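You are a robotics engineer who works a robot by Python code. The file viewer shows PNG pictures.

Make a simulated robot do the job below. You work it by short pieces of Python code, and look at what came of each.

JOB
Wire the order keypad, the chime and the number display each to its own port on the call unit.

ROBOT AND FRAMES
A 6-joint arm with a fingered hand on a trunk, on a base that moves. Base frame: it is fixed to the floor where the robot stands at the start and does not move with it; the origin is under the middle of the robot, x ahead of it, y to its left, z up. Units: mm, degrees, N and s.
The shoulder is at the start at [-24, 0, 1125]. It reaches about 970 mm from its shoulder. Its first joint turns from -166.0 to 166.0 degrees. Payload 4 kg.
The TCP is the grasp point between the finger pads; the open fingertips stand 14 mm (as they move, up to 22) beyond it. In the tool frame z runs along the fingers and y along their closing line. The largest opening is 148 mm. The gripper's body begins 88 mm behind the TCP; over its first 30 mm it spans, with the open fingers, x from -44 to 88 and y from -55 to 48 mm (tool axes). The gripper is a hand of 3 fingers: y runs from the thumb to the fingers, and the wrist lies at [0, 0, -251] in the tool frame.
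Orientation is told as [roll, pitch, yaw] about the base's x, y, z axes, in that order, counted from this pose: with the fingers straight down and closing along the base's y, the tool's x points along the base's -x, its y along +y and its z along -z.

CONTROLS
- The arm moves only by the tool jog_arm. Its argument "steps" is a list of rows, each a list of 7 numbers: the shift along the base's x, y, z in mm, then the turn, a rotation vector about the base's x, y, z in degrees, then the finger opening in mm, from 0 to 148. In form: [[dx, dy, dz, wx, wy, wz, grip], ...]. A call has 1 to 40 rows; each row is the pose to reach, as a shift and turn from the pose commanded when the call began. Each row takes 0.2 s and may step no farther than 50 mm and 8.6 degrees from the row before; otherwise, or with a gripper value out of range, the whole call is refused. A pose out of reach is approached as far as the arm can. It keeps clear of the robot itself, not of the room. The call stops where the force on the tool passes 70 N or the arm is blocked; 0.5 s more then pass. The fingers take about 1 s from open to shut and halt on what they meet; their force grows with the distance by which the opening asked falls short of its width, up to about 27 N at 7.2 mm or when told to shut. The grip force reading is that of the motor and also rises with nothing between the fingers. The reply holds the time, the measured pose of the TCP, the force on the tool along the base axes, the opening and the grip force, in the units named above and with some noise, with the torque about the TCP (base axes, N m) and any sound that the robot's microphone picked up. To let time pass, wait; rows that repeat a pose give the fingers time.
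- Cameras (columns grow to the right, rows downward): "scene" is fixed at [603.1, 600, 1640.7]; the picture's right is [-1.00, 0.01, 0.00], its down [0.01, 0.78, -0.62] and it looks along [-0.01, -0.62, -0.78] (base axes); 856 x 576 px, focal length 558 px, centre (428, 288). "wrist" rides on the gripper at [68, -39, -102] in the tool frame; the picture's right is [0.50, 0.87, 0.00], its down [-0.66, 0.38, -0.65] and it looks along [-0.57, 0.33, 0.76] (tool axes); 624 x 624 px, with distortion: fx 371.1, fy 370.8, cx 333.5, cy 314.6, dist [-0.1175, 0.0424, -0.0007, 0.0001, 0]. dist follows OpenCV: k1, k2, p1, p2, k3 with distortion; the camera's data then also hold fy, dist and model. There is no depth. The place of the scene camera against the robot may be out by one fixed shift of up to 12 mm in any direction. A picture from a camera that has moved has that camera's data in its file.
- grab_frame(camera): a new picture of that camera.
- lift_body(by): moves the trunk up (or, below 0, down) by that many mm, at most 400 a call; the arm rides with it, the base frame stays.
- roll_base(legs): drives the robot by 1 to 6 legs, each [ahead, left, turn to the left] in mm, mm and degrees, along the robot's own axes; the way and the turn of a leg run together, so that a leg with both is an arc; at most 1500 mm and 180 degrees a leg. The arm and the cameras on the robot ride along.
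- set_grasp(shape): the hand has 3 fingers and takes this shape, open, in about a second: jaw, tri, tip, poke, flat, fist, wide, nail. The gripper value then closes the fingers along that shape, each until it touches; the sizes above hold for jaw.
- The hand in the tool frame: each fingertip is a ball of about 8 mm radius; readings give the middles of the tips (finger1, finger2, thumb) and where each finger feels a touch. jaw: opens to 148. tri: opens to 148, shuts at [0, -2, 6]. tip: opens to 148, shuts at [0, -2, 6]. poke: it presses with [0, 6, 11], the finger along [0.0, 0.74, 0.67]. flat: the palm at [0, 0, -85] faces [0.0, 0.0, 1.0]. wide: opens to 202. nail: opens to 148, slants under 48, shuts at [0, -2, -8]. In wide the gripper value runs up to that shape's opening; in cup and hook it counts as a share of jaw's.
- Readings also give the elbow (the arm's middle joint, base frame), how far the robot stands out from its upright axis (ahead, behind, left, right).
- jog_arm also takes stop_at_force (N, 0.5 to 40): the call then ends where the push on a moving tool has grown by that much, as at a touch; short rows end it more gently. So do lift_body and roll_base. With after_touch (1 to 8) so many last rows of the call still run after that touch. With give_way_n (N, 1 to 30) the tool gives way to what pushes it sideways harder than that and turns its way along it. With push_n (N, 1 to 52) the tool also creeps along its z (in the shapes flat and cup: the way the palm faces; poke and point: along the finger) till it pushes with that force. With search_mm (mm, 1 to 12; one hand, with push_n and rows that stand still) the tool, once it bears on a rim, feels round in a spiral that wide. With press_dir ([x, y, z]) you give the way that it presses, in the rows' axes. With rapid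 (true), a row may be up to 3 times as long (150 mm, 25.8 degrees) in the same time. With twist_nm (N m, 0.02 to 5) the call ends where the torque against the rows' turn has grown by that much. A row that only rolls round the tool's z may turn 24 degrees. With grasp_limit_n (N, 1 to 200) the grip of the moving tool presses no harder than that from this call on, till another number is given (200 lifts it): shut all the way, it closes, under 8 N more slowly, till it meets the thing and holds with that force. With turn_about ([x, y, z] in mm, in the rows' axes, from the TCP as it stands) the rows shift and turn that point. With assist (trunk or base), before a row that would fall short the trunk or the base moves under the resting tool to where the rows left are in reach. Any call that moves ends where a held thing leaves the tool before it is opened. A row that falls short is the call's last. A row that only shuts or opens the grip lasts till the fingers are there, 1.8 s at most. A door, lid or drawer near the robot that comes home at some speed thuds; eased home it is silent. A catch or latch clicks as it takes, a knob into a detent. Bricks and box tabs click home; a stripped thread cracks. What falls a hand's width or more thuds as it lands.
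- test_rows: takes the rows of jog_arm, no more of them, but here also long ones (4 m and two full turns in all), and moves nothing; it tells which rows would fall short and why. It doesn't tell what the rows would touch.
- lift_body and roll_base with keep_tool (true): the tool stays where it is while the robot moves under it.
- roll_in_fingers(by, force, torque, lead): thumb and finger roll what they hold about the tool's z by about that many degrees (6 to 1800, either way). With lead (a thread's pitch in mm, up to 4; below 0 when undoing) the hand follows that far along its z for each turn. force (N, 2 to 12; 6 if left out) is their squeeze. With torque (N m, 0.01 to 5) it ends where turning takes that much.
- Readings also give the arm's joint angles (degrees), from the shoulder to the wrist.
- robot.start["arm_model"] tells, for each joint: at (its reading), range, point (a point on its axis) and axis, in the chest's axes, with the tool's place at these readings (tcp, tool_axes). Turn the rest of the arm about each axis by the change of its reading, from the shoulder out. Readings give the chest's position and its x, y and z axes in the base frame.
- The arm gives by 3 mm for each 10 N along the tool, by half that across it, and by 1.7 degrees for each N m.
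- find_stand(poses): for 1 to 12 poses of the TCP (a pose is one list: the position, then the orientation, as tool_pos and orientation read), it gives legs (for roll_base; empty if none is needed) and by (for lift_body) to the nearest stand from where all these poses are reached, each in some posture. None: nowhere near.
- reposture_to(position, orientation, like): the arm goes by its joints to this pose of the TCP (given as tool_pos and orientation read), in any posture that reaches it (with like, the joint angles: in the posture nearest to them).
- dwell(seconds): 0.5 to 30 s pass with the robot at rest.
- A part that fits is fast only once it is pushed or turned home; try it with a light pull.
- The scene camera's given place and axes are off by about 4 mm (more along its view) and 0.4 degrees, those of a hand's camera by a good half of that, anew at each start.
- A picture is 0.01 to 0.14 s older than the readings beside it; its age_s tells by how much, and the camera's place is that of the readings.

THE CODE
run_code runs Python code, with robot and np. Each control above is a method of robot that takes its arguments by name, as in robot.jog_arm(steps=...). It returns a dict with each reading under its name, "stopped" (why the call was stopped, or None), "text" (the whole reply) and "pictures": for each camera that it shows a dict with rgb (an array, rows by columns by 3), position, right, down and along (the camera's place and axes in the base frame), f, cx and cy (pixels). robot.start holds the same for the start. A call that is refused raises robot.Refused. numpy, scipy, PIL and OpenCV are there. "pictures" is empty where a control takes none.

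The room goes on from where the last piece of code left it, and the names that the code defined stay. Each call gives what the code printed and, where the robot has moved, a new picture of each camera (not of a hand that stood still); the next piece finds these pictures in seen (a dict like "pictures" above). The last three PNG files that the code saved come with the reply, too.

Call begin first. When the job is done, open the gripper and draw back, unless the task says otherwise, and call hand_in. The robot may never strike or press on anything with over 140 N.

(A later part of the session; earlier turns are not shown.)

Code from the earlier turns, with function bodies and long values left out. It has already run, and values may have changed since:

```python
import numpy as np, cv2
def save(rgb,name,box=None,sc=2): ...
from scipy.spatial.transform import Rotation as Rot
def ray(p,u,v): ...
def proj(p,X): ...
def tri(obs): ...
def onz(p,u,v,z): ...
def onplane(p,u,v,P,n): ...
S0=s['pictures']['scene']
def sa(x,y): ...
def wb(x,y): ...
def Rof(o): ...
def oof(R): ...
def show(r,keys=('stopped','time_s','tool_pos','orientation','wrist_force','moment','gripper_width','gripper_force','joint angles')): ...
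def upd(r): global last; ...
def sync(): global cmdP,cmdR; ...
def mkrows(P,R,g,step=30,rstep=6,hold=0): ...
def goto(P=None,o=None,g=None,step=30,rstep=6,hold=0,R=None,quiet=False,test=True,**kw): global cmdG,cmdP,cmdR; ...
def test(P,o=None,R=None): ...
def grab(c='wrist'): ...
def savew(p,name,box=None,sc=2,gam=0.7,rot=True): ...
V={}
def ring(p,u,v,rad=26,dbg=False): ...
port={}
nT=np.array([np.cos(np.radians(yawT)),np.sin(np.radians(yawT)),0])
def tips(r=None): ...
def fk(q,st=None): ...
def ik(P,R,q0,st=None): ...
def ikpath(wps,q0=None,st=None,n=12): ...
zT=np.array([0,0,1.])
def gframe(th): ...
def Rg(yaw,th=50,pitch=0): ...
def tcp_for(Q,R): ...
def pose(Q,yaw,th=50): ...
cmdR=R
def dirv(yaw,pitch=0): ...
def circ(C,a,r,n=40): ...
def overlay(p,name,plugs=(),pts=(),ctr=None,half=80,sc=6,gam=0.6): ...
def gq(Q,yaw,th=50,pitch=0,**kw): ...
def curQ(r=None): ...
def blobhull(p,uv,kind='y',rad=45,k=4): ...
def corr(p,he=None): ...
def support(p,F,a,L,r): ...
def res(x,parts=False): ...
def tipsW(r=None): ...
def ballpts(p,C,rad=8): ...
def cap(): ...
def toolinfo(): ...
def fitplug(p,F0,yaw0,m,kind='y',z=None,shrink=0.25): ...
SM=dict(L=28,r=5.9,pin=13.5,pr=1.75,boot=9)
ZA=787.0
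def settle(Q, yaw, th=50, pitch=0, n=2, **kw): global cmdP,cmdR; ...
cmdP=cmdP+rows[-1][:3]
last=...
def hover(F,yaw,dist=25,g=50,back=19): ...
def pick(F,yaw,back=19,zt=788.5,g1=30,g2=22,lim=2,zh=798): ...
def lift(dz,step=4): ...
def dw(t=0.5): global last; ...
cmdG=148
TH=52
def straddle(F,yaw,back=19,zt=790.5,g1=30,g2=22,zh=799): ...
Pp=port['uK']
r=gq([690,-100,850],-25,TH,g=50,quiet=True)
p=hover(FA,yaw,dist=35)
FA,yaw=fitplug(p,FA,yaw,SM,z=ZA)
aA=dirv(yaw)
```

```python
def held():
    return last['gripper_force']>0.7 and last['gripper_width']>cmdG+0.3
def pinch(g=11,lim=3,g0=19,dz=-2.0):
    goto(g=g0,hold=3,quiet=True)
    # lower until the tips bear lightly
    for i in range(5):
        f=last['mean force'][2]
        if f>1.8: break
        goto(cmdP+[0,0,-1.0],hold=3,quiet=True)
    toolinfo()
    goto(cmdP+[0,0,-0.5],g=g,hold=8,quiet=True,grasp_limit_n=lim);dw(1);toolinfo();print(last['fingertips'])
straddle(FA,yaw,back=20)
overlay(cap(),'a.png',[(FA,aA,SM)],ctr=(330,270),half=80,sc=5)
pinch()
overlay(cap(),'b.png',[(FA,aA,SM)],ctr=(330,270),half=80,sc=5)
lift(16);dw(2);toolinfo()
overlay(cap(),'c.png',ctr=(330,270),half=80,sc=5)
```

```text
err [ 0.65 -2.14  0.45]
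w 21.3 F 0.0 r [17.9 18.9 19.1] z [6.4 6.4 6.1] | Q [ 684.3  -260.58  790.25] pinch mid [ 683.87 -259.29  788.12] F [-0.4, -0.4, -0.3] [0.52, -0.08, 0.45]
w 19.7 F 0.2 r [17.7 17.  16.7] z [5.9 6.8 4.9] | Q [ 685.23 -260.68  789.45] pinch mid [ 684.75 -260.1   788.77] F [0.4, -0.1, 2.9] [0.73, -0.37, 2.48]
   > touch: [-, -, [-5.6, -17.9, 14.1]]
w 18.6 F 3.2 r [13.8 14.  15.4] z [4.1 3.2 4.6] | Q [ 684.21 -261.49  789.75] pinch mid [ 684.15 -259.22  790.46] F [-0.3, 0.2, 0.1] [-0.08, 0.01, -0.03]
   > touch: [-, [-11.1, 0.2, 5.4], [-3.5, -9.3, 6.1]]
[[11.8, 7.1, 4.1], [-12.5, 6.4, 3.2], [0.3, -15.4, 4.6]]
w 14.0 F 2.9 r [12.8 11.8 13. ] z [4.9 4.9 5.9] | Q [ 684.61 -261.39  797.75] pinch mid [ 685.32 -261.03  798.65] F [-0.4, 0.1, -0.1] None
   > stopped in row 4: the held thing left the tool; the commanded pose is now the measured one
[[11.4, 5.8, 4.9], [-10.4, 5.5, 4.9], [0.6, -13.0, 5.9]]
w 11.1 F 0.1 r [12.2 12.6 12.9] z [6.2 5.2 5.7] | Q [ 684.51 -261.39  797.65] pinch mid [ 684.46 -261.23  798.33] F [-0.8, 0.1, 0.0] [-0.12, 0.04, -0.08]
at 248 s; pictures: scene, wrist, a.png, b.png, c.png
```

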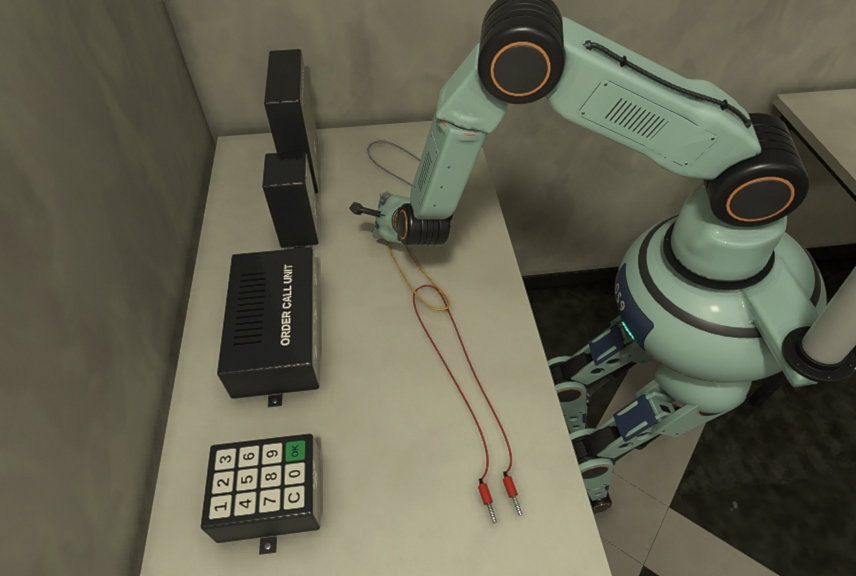

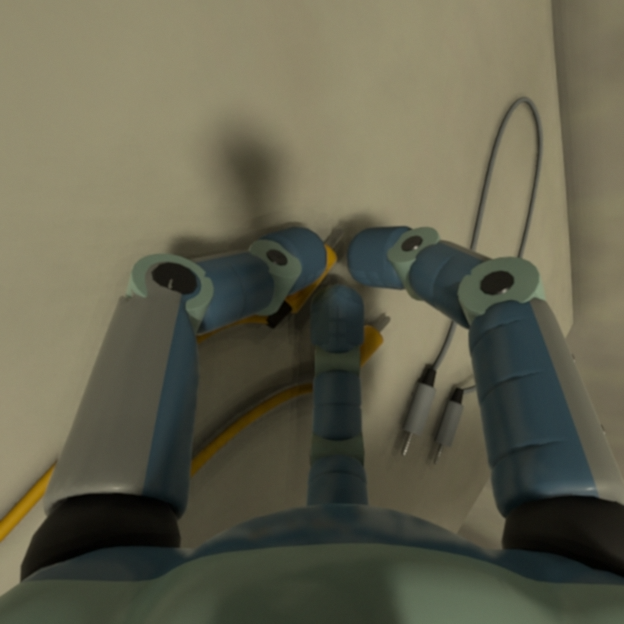

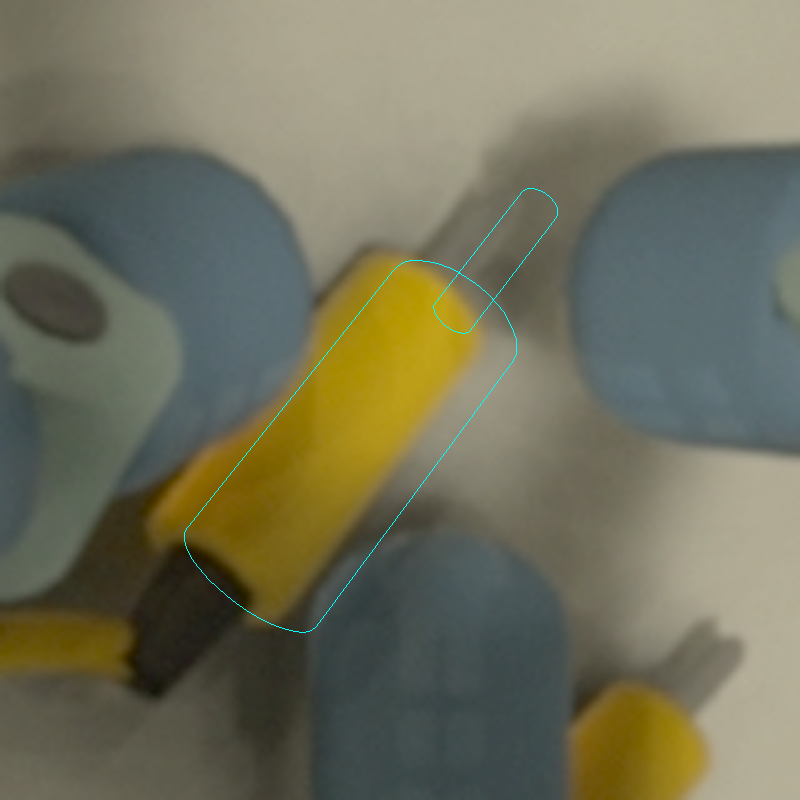

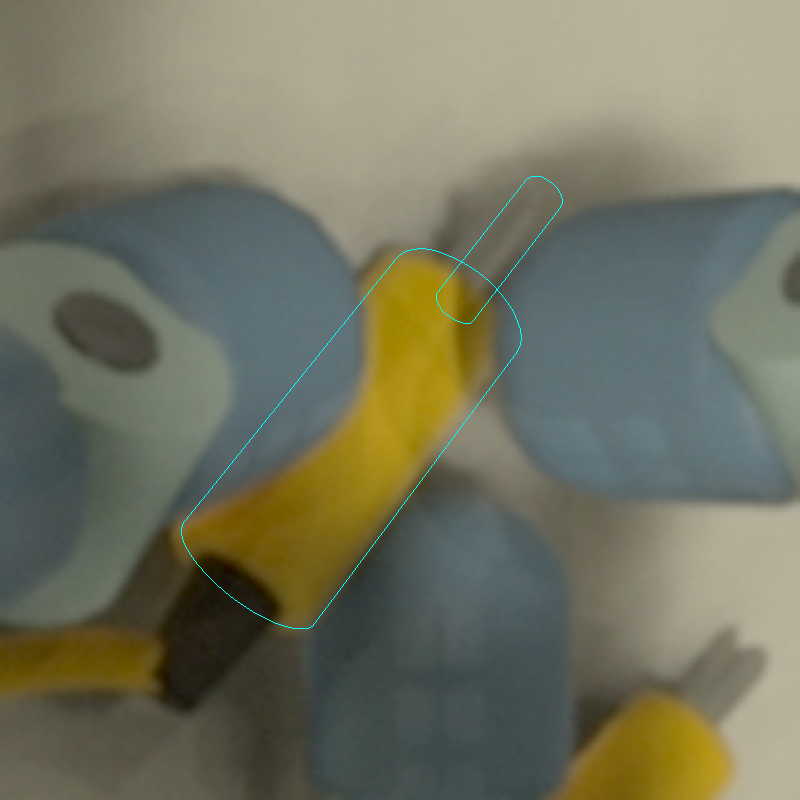

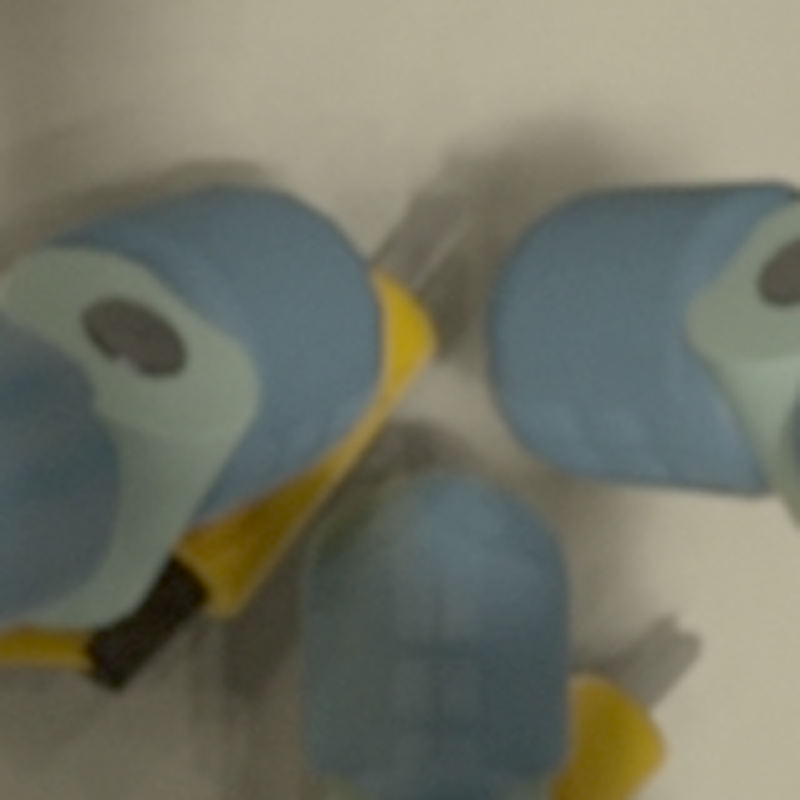

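```python
r=goto(cmdP+[0,0,5],g=50,hold=2,quiet=True)
p=hover(FA,yaw,dist=25)
FA,yaw=fitplug(p,FA,yaw,SM,z=ZA);aA=dirv(yaw)
import re
def touches():
    l=[x for x in last['text'].split('\n') if x.startswith('touch')]
    if not l: return [None]*3
    return eval(l[0][6:].replace('-,','None,').replace('-]','None]'))
def touchW():
    return [None if t is None else (np.array(last['tool_pos'])+Rof(last['orientation'])@np.array(t)).round(1) for t in touches()]
def press(fz,n=7):
    for i in range(n):
        f=last['mean force'][2]
        if f>fz: break
        goto(cmdP+[0,0,-0.8 if f>1 else -1.2],hold=3,quiet=True)
def pinch(g=11,lim=2,g0=19):
    goto(g=g0,hold=3,quiet=True)
    press(3);toolinfo()
    goto(cmdP+[0,0,-1.0],g=g,hold=8,quiet=True,grasp_limit_n=lim);dw(1);toolinfo();print(touchW())
    press(5);toolinfo();print(touchW())
straddle(FA,yaw,back=20)
pinch()
overlay(cap(),'a.png',[(FA,aA,SM)],ctr=(330,270),half=80,sc=5)
lift(16,step=2);dw(2);toolinfo();print(touches())
overlay(cap(),'b.png',ctr=(330,270),half=80,sc=5)
```

```text
fit [ 691.74 -279.23  -66.7 ] rms 2.12
err [ 0.31 -1.07  0.65]
w 22.2 F 0.1 r [18.2 19.8 18.3] z [6.2 5.9 5.9] | Q [ 683.22 -260.97  791.65] pinch mid [ 682.05 -259.52  789.52] F [-0.2, -0.2, 1.5] [0.22, 0.17, 1.72]
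   > touch: [-, [-24.1, 8.4, 11.3], [-6.1, -20.1, 15.0]]
w 18.2 F 0.0 r [17.8 17.  16.5] z [5.8 6.  5.9] | Q [ 682.14 -260.8   789.55] pinch mid [ 681.62 -260.08  788.52] F [-0.4, -0.5, 5.5] [0.16, -0.12, 4.0]
   > touch: [-, -, [-5.4, -18.1, 14.7]]
w 14.1 F 2.1 r [11.2 13.8 14. ] z [4.8 4.3 5. ] | Q [ 682.63 -260.88  788.45] pinch mid [ 682.24 -260.14  789.57] F [0.9, 1.1, 1.7] [0.45, 0.83, 2.43]
   > touch: [-, [-10.2, 1.4, 7.4], [-3.8, -11.4, 11.0]]
[None, array([ 677. , -263.6,  786.5]), array([ 691. , -260.1,  783.7])]
w 14.2 F 1.6 r [11.2 13.8 11.9] z [4.8 4.3 5. ] | Q [ 682.94 -259.9   786.65] pinch mid [ 681.64 -259.73  787.98] F [0.9, 1.5, 7.1] [1.17, 1.98, 7.38]
   > touch: [-, [-10.1, 1.5, 5.7], [-4.0, -12.9, 11.2]]
[None, array([ 676.7, -261.5,  785.9]), array([ 692.2, -258.3,  781. ])]
w 13.9 F 1.8 r [11.2 13.8 13.9] z [4.8 4.3 4.9] | Q [ 683.81 -261.49  800.35] pinch mid [ 683.4  -260.77  801.56] F [0.0, 0.3, -0.3] [-0.03, -0.01, -0.11]
   > touch: [-, [-9.8, 1.4, 6.5], [-4.2, -9.2, 7.0]]
[[9.9, 5.3, 4.8], [-11.4, 7.7, 4.3], [0.3, -13.9, 4.9]]
w 13.9 F 2.4 r [11.2 13.8 13.9] z [4.8 4.3 4.9] | Q [ 683.81 -261.49  800.25] pinch mid [ 683.4  -260.77  801.46] F [0.6, 0.7, 0.1] [0.17, -0.05, -0.21]
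   > touch: [-, [-10.6, 1.4, 6.7], [-3.6, -9.0, 6.8]]
[None, [-10.6, 1.4, 6.7], [-3.6, -9.0, 6.8]]
at 267 s; pictures: scene, wrist, a.png, b.png
```

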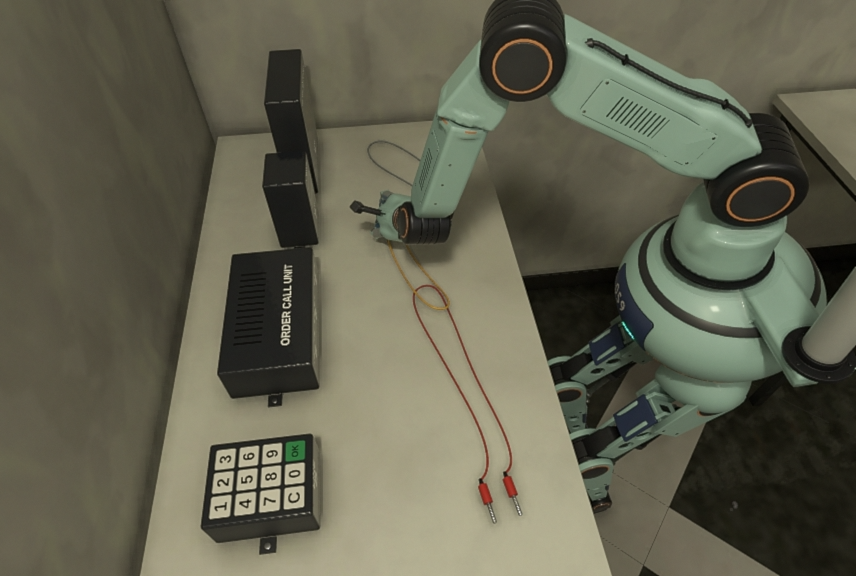

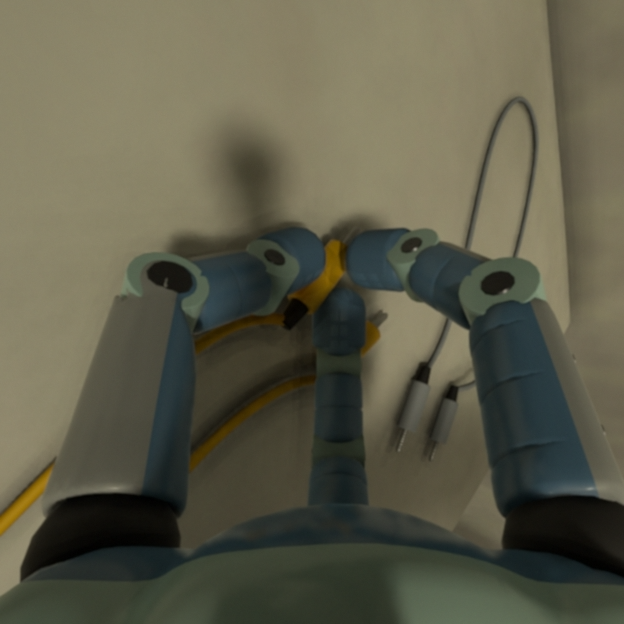

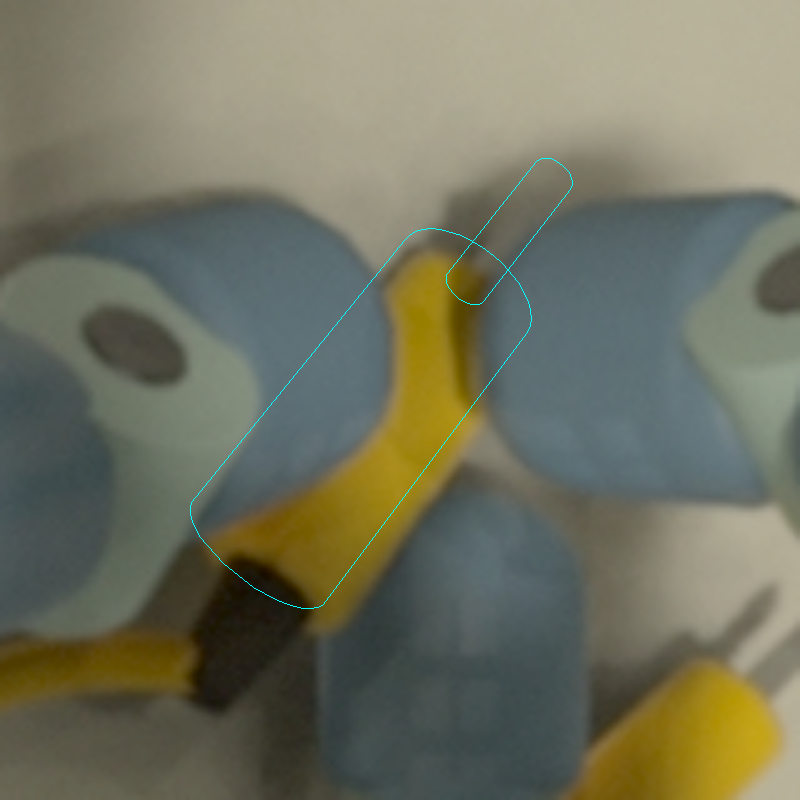

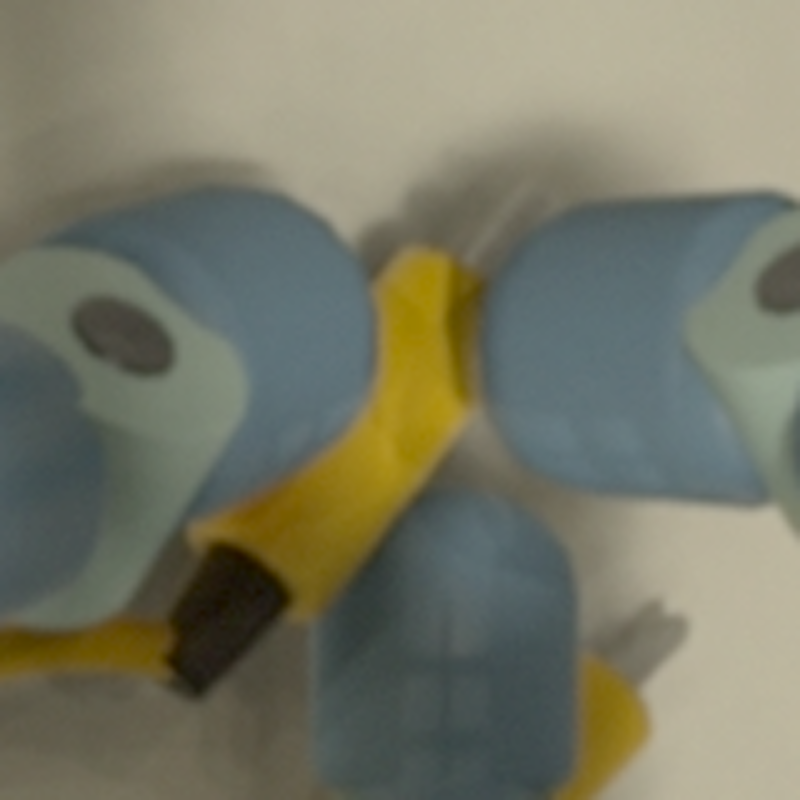

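```python
def carry(wps,step=10,rstep=3):
    for Q,yw in wps:
        r=gq(Q,yw,TH,step=step,rstep=rstep,hold=1,quiet=True)
        print(np.round(curQ()),tips(),r['joint angles'],r['stopped'],r['wrist_force'])
        if r['stopped'] or not held(): print('LOST/STOP');return False
    return True
ok=carry([(curQ()+[0,0,22],yaw),([690,-200,825],-55),([695,-100,828],-25),([705,0,828],-5),(Pp-nT*60+[0,0,1],6.4)])
dw(0.5);toolinfo()
p=cap();overlay(p,'a.png',pts=[Pp],ctr=(345,240),half=90,sc=6)
```

```text
[ 683. -261.  810.] w 11.8 F 2.0 r [11.2 12.4 13.6] z [4.8 5.6 4.9] [13.8, 49.6, 0.0, 107.6, 71.3, -43.8, 42.3] stopped in row 3: the held thing left the tool; the commanded pose is now the measured one [0.4, 0.5, 0.1]
LOST/STOP
w 10.7 F 0.1 r [12.5 13.2 14.3] z [6.  4.5 6.5] | Q [ 682.71 -261.09  810.15] pinch mid [ 683.12 -260.29  810.22] F [0.3, 0.8, 0.1] [-0.1, 0.06, 0.27]
at 269 s; pictures: scene, wrist, a.png
```

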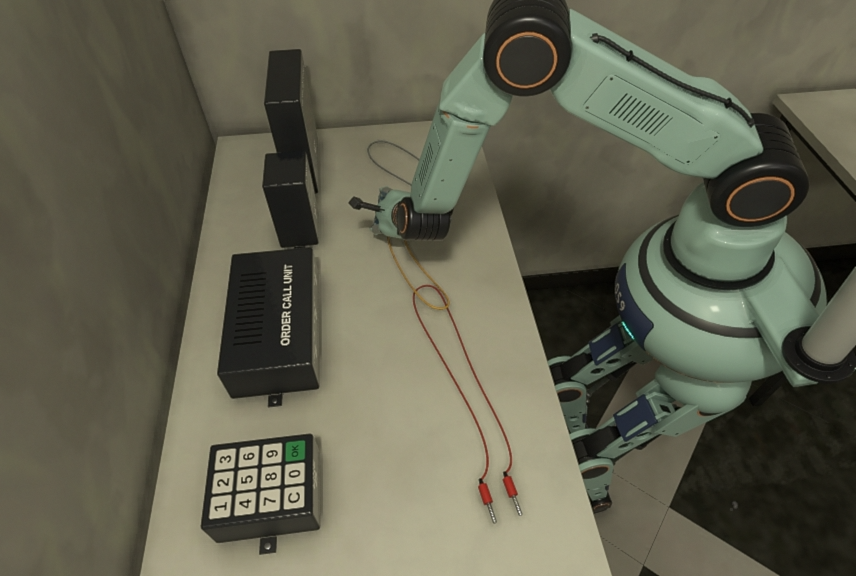

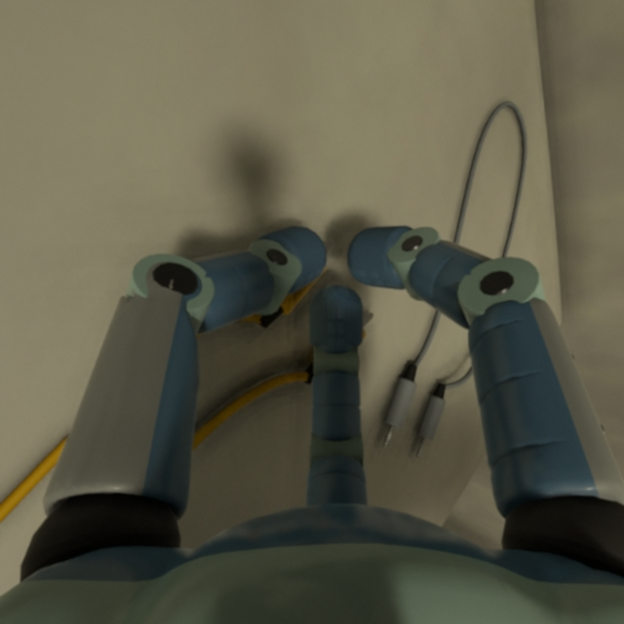

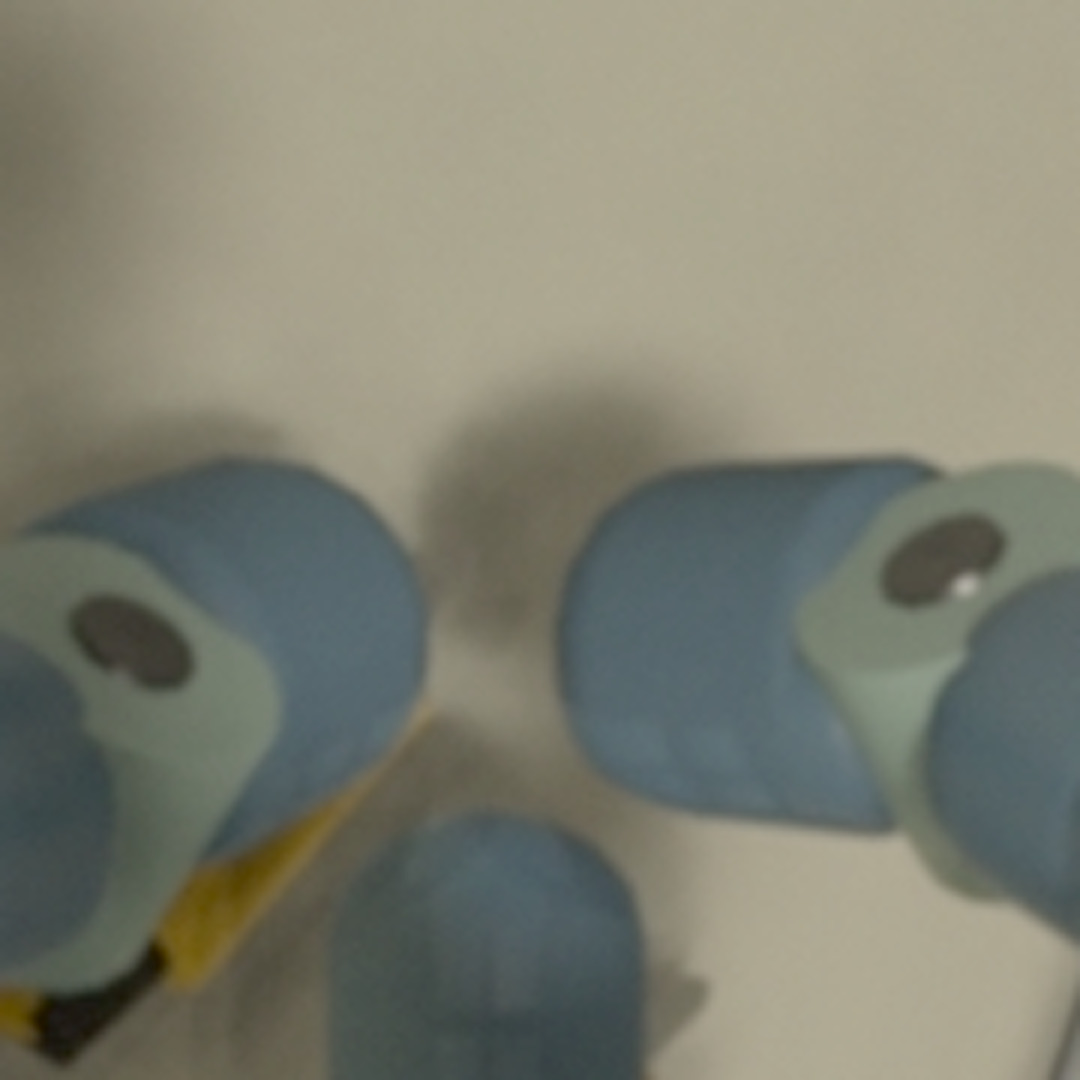

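```python
r=goto(cmdP+[-20,20,90],g=40,quiet=True)
def Rv(psi): return Rof([0,0,psi])
def repost(P,R,q0):
    global cmdP,cmdR
    q,e=ik(P,R,q0);qs=np.array(last['joint angles'])
    print(q,e,[fk(qs+(q-qs)*t)[0].round() for t in np.linspace(0,1,6)])
    assert e<1
    r=upd(robot.reposture_to(position=list(map(float,P)),orientation=list(map(float,oof(R))),like=list(map(float,q))));show(r)
    cmdP=np.array(P,float);cmdR=R
R=Rv(yaw-180)
P=np.array([660,-240,900.])
q,e=ik(P,R,[28,45,0,85,0,50,132]);qs=np.array(last['joint angles'])
print(q,e,[fk(qs+(q-qs)*t)[0].round() for t in np.linspace(0,1,6)])
for n,uv in dict(chTopFL=sa(341,362),chTopBL=sa(250,368),dTopFL=sa(333,178)).items():
    print(n,onplane(S0,*uv,port['C'],nT))
print('unit top corners',onplane(S0,*sa(357,755),port['uK'],nT),onplane(S0,*sa(357,503),port['uK'],nT))
```

```text
[ 30.  37.   0.  91.   5.  45. 129.] 0.0 [array([ 664., -239.,  907.]), array([ 730., -215.,  895.]), array([ 761., -190.,  890.]), array([ 756., -181.,  887.]), array([ 720., -196.,  889.]), array([ 662., -238.,  903.])]
chTopFL [ 828.3 -231.8  923.2]
chTopBL [ 792.7   84.8 1192.7]
dTopFL [ 850.3 -428.8  978.5]
unit top corners [788.6 115.6 836.6] [ 817.3 -140.5  839.8]
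at 270 s; pictures: scene, wrist
```

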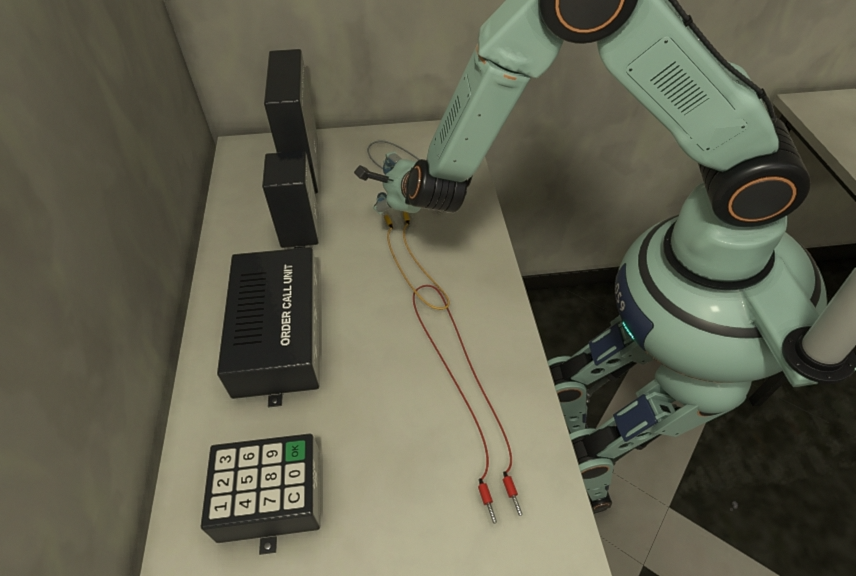

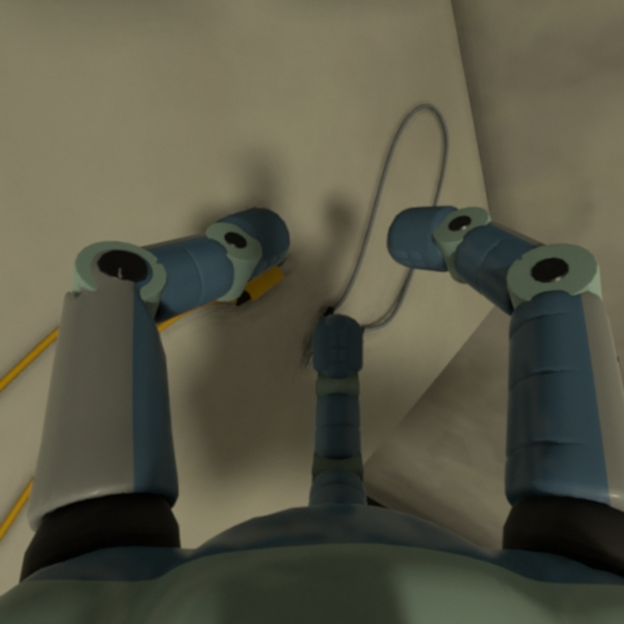

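```python
r=goto([600,-220,960],quiet=True)
repost(np.array([600,-230,960.]),Rv(yaw-180),[28,45,0,85,0,50,132])
camv=np.array([68,-39,-108.]);camv/=np.linalg.norm(camv)
def hoverB(F,yaw,dist=35,g=50,back=14):
    R=Rv(yaw-180);P=F-back*dirv(yaw)+R@camv*dist+[0,0,8]
    goto(P,R=R,g=g,hold=3,quiet=True);return cap()
p=hoverB(FA,yaw)
FA,yaw=fitplug(p,FA,yaw,SM,z=ZA);aA=dirv(yaw)
overlay(p,'a.png',[(FA,aA,SM)],ctr=(330,270),half=100,sc=5)
for k,uv in dict(tl=('u1',910/2,781/2),tr=('u1',243/2,607/2),tr2=('x1',433/2,915/2),tl2=('x1',1040/2,941/2)).items():
    print(k,onplane(corr(V[uv[0]]),*uv[1:],port['uK'],nT))
print('chime',onplane(corr(V['c1']),100+262/2.5,100+908/2.5,port['C'],nT),onplane(corr(V['c1']),100+675/2.5,100+485/2.5,port['C'],nT))
```

```text
[ 33.  25.   0. 103.   6.  46. 126.] 0.0 [array([ 600., -221.,  959.]), array([ 667., -198.,  946.]), array([ 699., -177.,  942.]), array([ 695., -171.,  940.]), array([ 658., -189.,  943.]), array([ 598., -232.,  959.])]
{'stopped': None, 'time_s': 273.4, 'tool_pos': [599.3, -230.2, 959.8], 'orientation': [-0.2, -0.4, 113.5], 'wrist_force': [-0.2, -0.1, 0.8], 'moment': [0.01, 0.01, -0.01], 'gripper_width': 40.1, 'gripper_force': 0.1, 'joint angles': [32.8, 25.1, 0.0, 102.8, 6.1, 45.9, 125.9]}
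fit [ 683.75 -279.9   -68.18] rms 2.06
tl [786.8 131.7 865.4]
tr [ 814.8 -118.7  863.4]
tr2 [ 815.2 -121.6  861.7]
tl2 [787.2 128.1 865.3]
chime [ 835.9 -300.1  947.5] [ 825.3 -205.4  783.3]
at 275 s; pictures: scene, wrist, a.png
```

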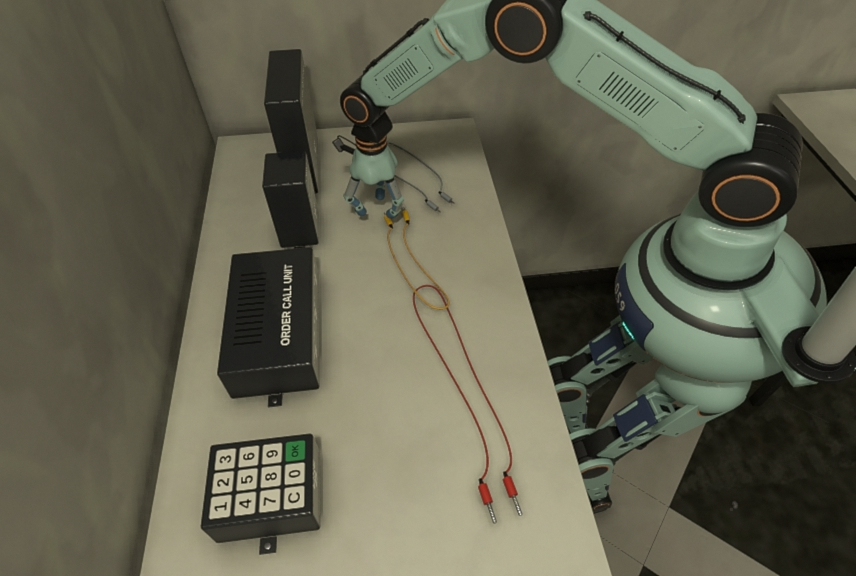

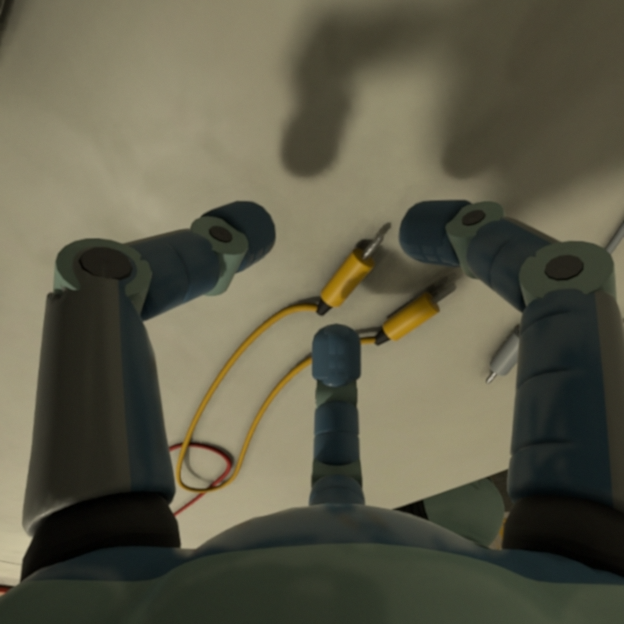

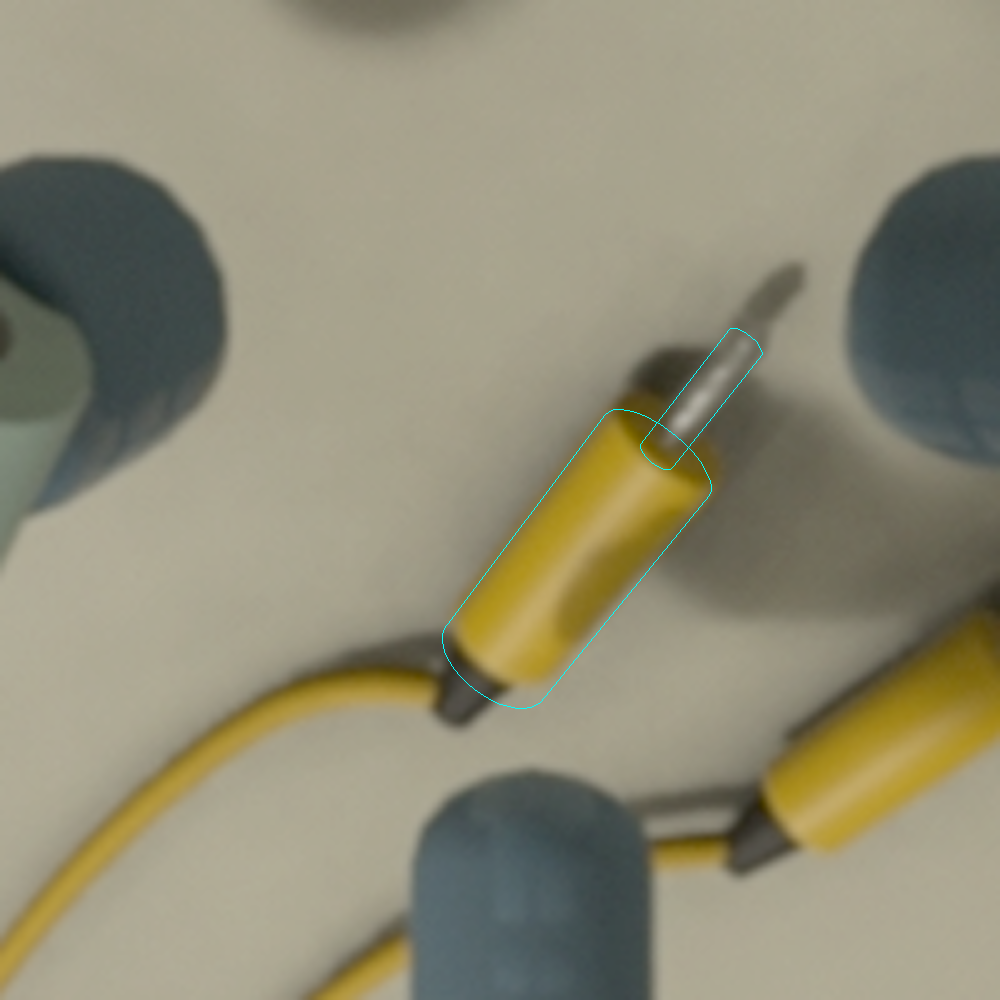

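```python
def pickB(F,yaw,back=14,g1=30,lim=5,yoff=5.0,zt=795.5):
    R=Rv(yaw-180);P=F-back*dirv(yaw)+R[:,1]*yoff
    P[2]=zt+22;goto(P,R=R,g=g1+5,hold=3,quiet=True)
    P[2]=zt+14;goto(P,g=g1,hold=4,quiet=True)
    e=P-np.array(last['tool_pos']);print('err',e)
    goto(cmdP+e+[0,0,-12],step=4,hold=3,quiet=True);print(last['tool_pos'],tips(),last['mean force'])
    press(2.5);print(last['tool_pos'],tips(),last['mean force'],touchW())
    p=cap()
    goto(g=0,hold=3,quiet=True,grasp_limit_n=lim);dw(1)
    print(last['tool_pos'],tips(),last['mean force'],last['fingertips'],touches())
    return p
FA=FA+1.5*aA
p=pickB(FA,yaw)
overlay(p,'a.png',[(FA,aA,SM)],ctr=(330,270),half=80,sc=5)
overlay(cap(),'b.png',[(FA,aA,SM)],ctr=(330,270),half=80,sc=5)
lift(16);dw(2);print(tips(),last['fingertips'],touches())
overlay(cap(),'c.png',ctr=(330,270),half=80,sc=5)
```

```text
err [ 0.76  0.15 -0.5 ]
[675.4, -269.6, 798.1] w 28.0 F 0.1 r [23.5 24.  22.7] z [5.8 6.  5.6] [-0.26, 0.14, -0.14]
[675.6, -270.9, 795.9] w 29.9 F 0.1 r [22.7 24.  22.7] z [5.8 6.  5.6] [0.01, 0.17, 5.23] [array([ 671. , -292.5,  780.5]), array([ 657.6, -256.8,  780.6]), array([ 697.8, -261.3,  780.7])]
[676.3, -269.9, 795.6] w 17.6 F 4.3 r [14.1 12.2 15. ] z [4.  3.7 5.2] [1.5, 0.21, 3.88] [[11.3, 8.4, 4.0], [-10.5, 6.3, 3.7], [0.1, -15.0, 5.2]] [[11.7, 2.3, 5.5], [-9.9, 0.6, 5.4], [-0.8, -12.0, 9.6]]
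w 17.1 F 4.9 r [13.5 12.2 14.8] z [3.5 3.7 5.6] | Q [ 675.9  -263.38  803.  ] pinch mid [ 676.84 -263.47  804.35] F [0.2, 0.1, 0.0] [0.18, 0.07, 0.15]
   > touch: [[8.8, 1.7, 5.7], [-10.7, 1.7, 5.6], [0.4, -9.5, 7.5]]
[[10.8, 8.1, 3.5], [-10.5, 6.3, 3.7], [-0.4, -14.8, 5.6]]
w 17.1 F 5.3 r [13.5 12.2 14.8] z [3.5 3.7 5.6] [[10.8, 8.1, 3.5], [-10.5, 6.3, 3.7], [-0.4, -14.8, 5.6]] [[10.7, 1.4, 5.7], [-10.5, 1.5, 5.5], [0.3, -9.3, 6.8]]
at 289 s; pictures: scene, wrist, a.png, b.png, c.png
```

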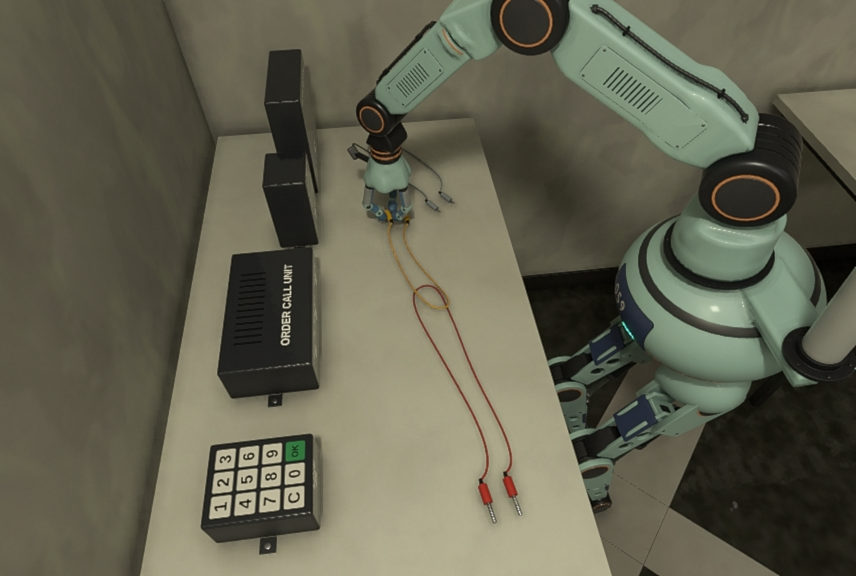

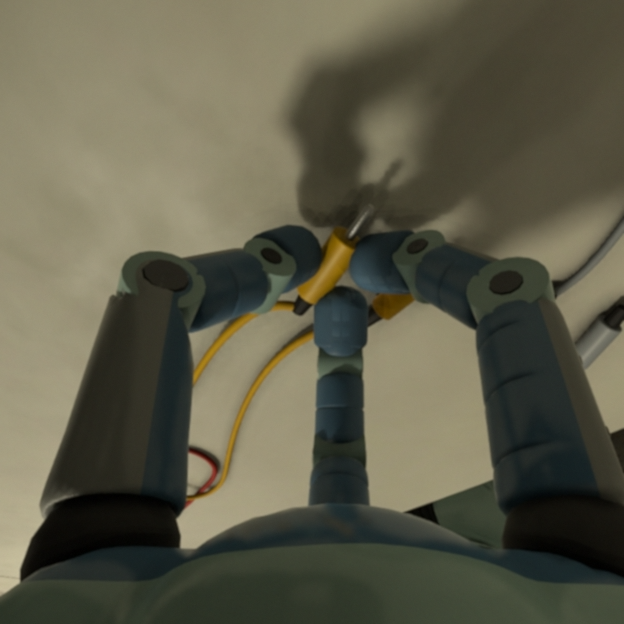

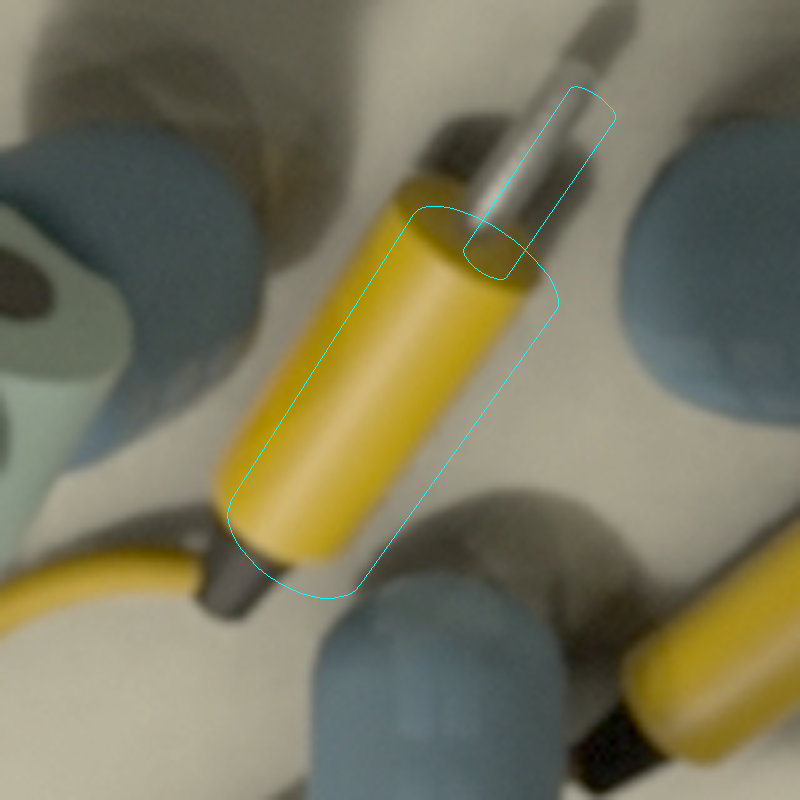

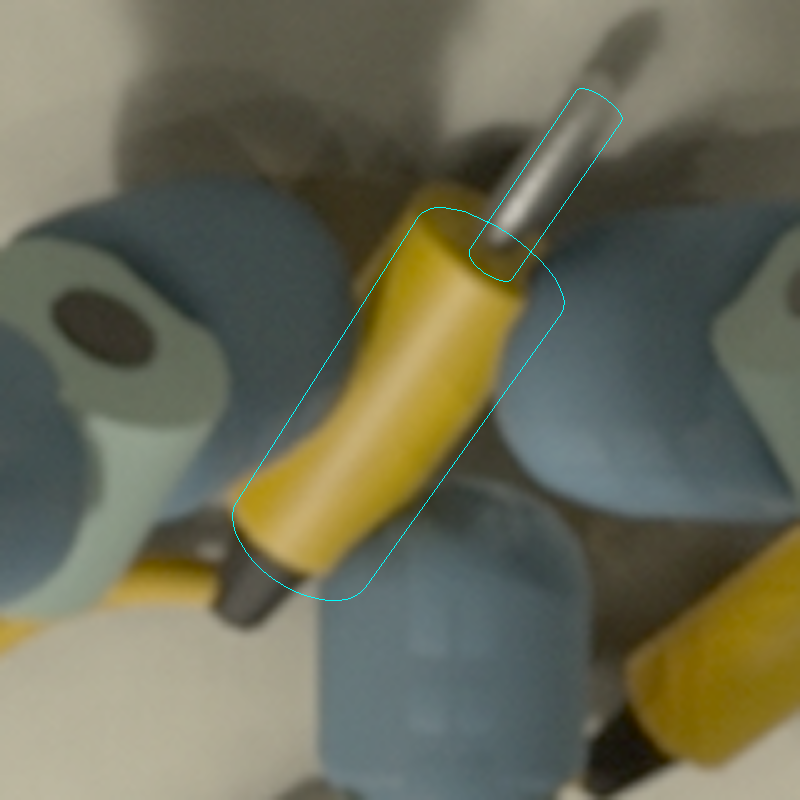

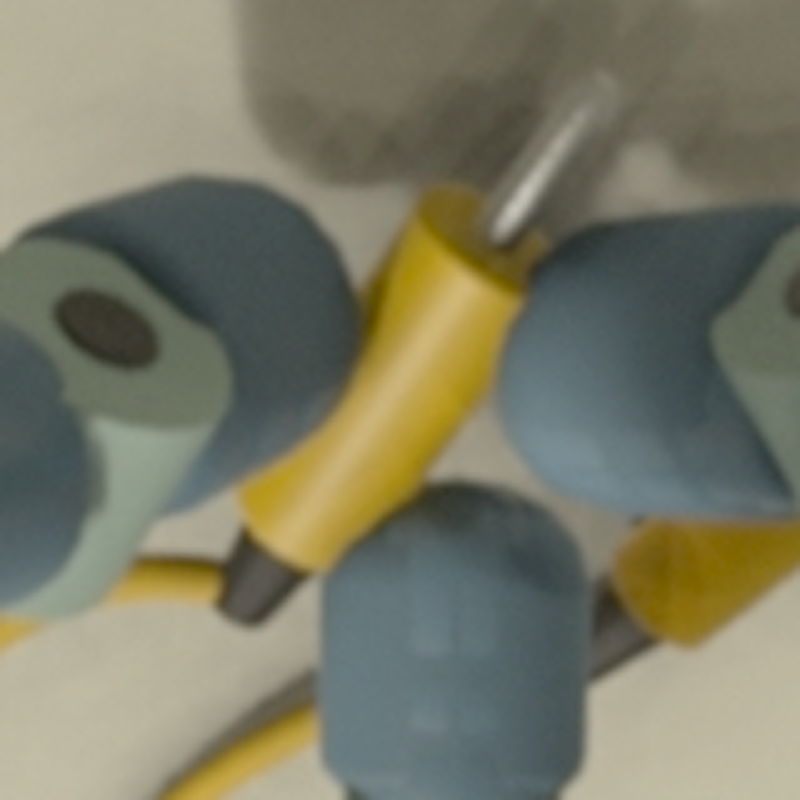

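```python
r=goto(g=0,hold=3,quiet=True,grasp_limit_n=9);dw(1);print(tips(),last['fingertips'],touches())
r=goto(cmdP+[0,0,30],step=10,hold=2,quiet=True);print(tips(),last['fingertips'],touches())
overlay(cap(),'a.png',ctr=(330,270),half=80,sc=5)
def Rlean(az_top,yaw,th):
    # tool azimuth az_top is up/forward; tool z leans th from straight down towards base heading yaw
    f=np.array([np.cos(np.radians(az_top)),np.sin(np.radians(az_top)),0]);t=np.radians(th)
    a=np.cos(t)*f+np.sin(t)*zT;u=np.sin(t)*f-np.cos(t)*zT
    return Rot.from_euler('Z',yaw,degrees=True).as_matrix()@np.stack([a,np.cross(u,a),u],1).T
for yw,P in [(-83.6,[835,-140,878]),(96.4,[810,150,878])]:
  for top in (150,330):
    R=Rlean(top,yw,45)
    print(yw,top,R[:,0].round(2),ik(np.array(P,float),R,[10,50,0,80,77,-43,110]),ik(np.array(P,float),R,[10,50,0,80,-77,43,-70]))
```

```text
w 15.4 F 4.9 r [10.3  9.8 13.6] z [3.2 2.4 4.6] [[7.5, 7.1, 3.2], [-7.1, 6.7, 2.4], [-0.2, -13.6, 4.6]] [[6.6, 3.4, 10.2], [-5.4, 2.8, 11.1], [0.1, -9.4, 8.6]]
w 13.9 F 5.2 r [10.6  9.8 12.8] z [3.3 2.4 5.4] [[7.9, 7.0, 3.3], [-7.1, 6.7, 2.4], [0.0, -12.8, 5.4]] [[8.1, 2.7, 10.2], [-5.8, 3.2, 11.0], [0.2, -7.7, 7.2]]
-83.6 150 [ 0.43  0.66 -0.61] (array([  2.,  62.,   0.,  55., 129., -65., 235.]), 0.0) (array([  2.,  62.,   0.,  55., -51.,  65.,  55.]), 0.0)
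-83.6 330 [-0.43 -0.66  0.61] (array([  2.,  62.,   0.,  55., 129., -65.,  55.]), 0.0) (array([   2.,   62.,    0.,   55.,  -51.,   65., -125.]), 0.0)
96.4 150 [-0.43 -0.66 -0.61] (array([  7.,  64.,   0.,  50.,  48.,  73., 182.]), 0.0) (array([   7.,   64.,    0.,   50.,   48.,   73., -178.]), 0.0)
96.4 330 [0.43 0.66 0.61] (array([   7.,   64.,    0.,   50., -132.,  -73.,  182.]), 0.0) (array([ 7., 64.,  0., 50., 48., 73.,  2.]), 0.0)
at 292 s; pictures: scene, wrist, a.png
```

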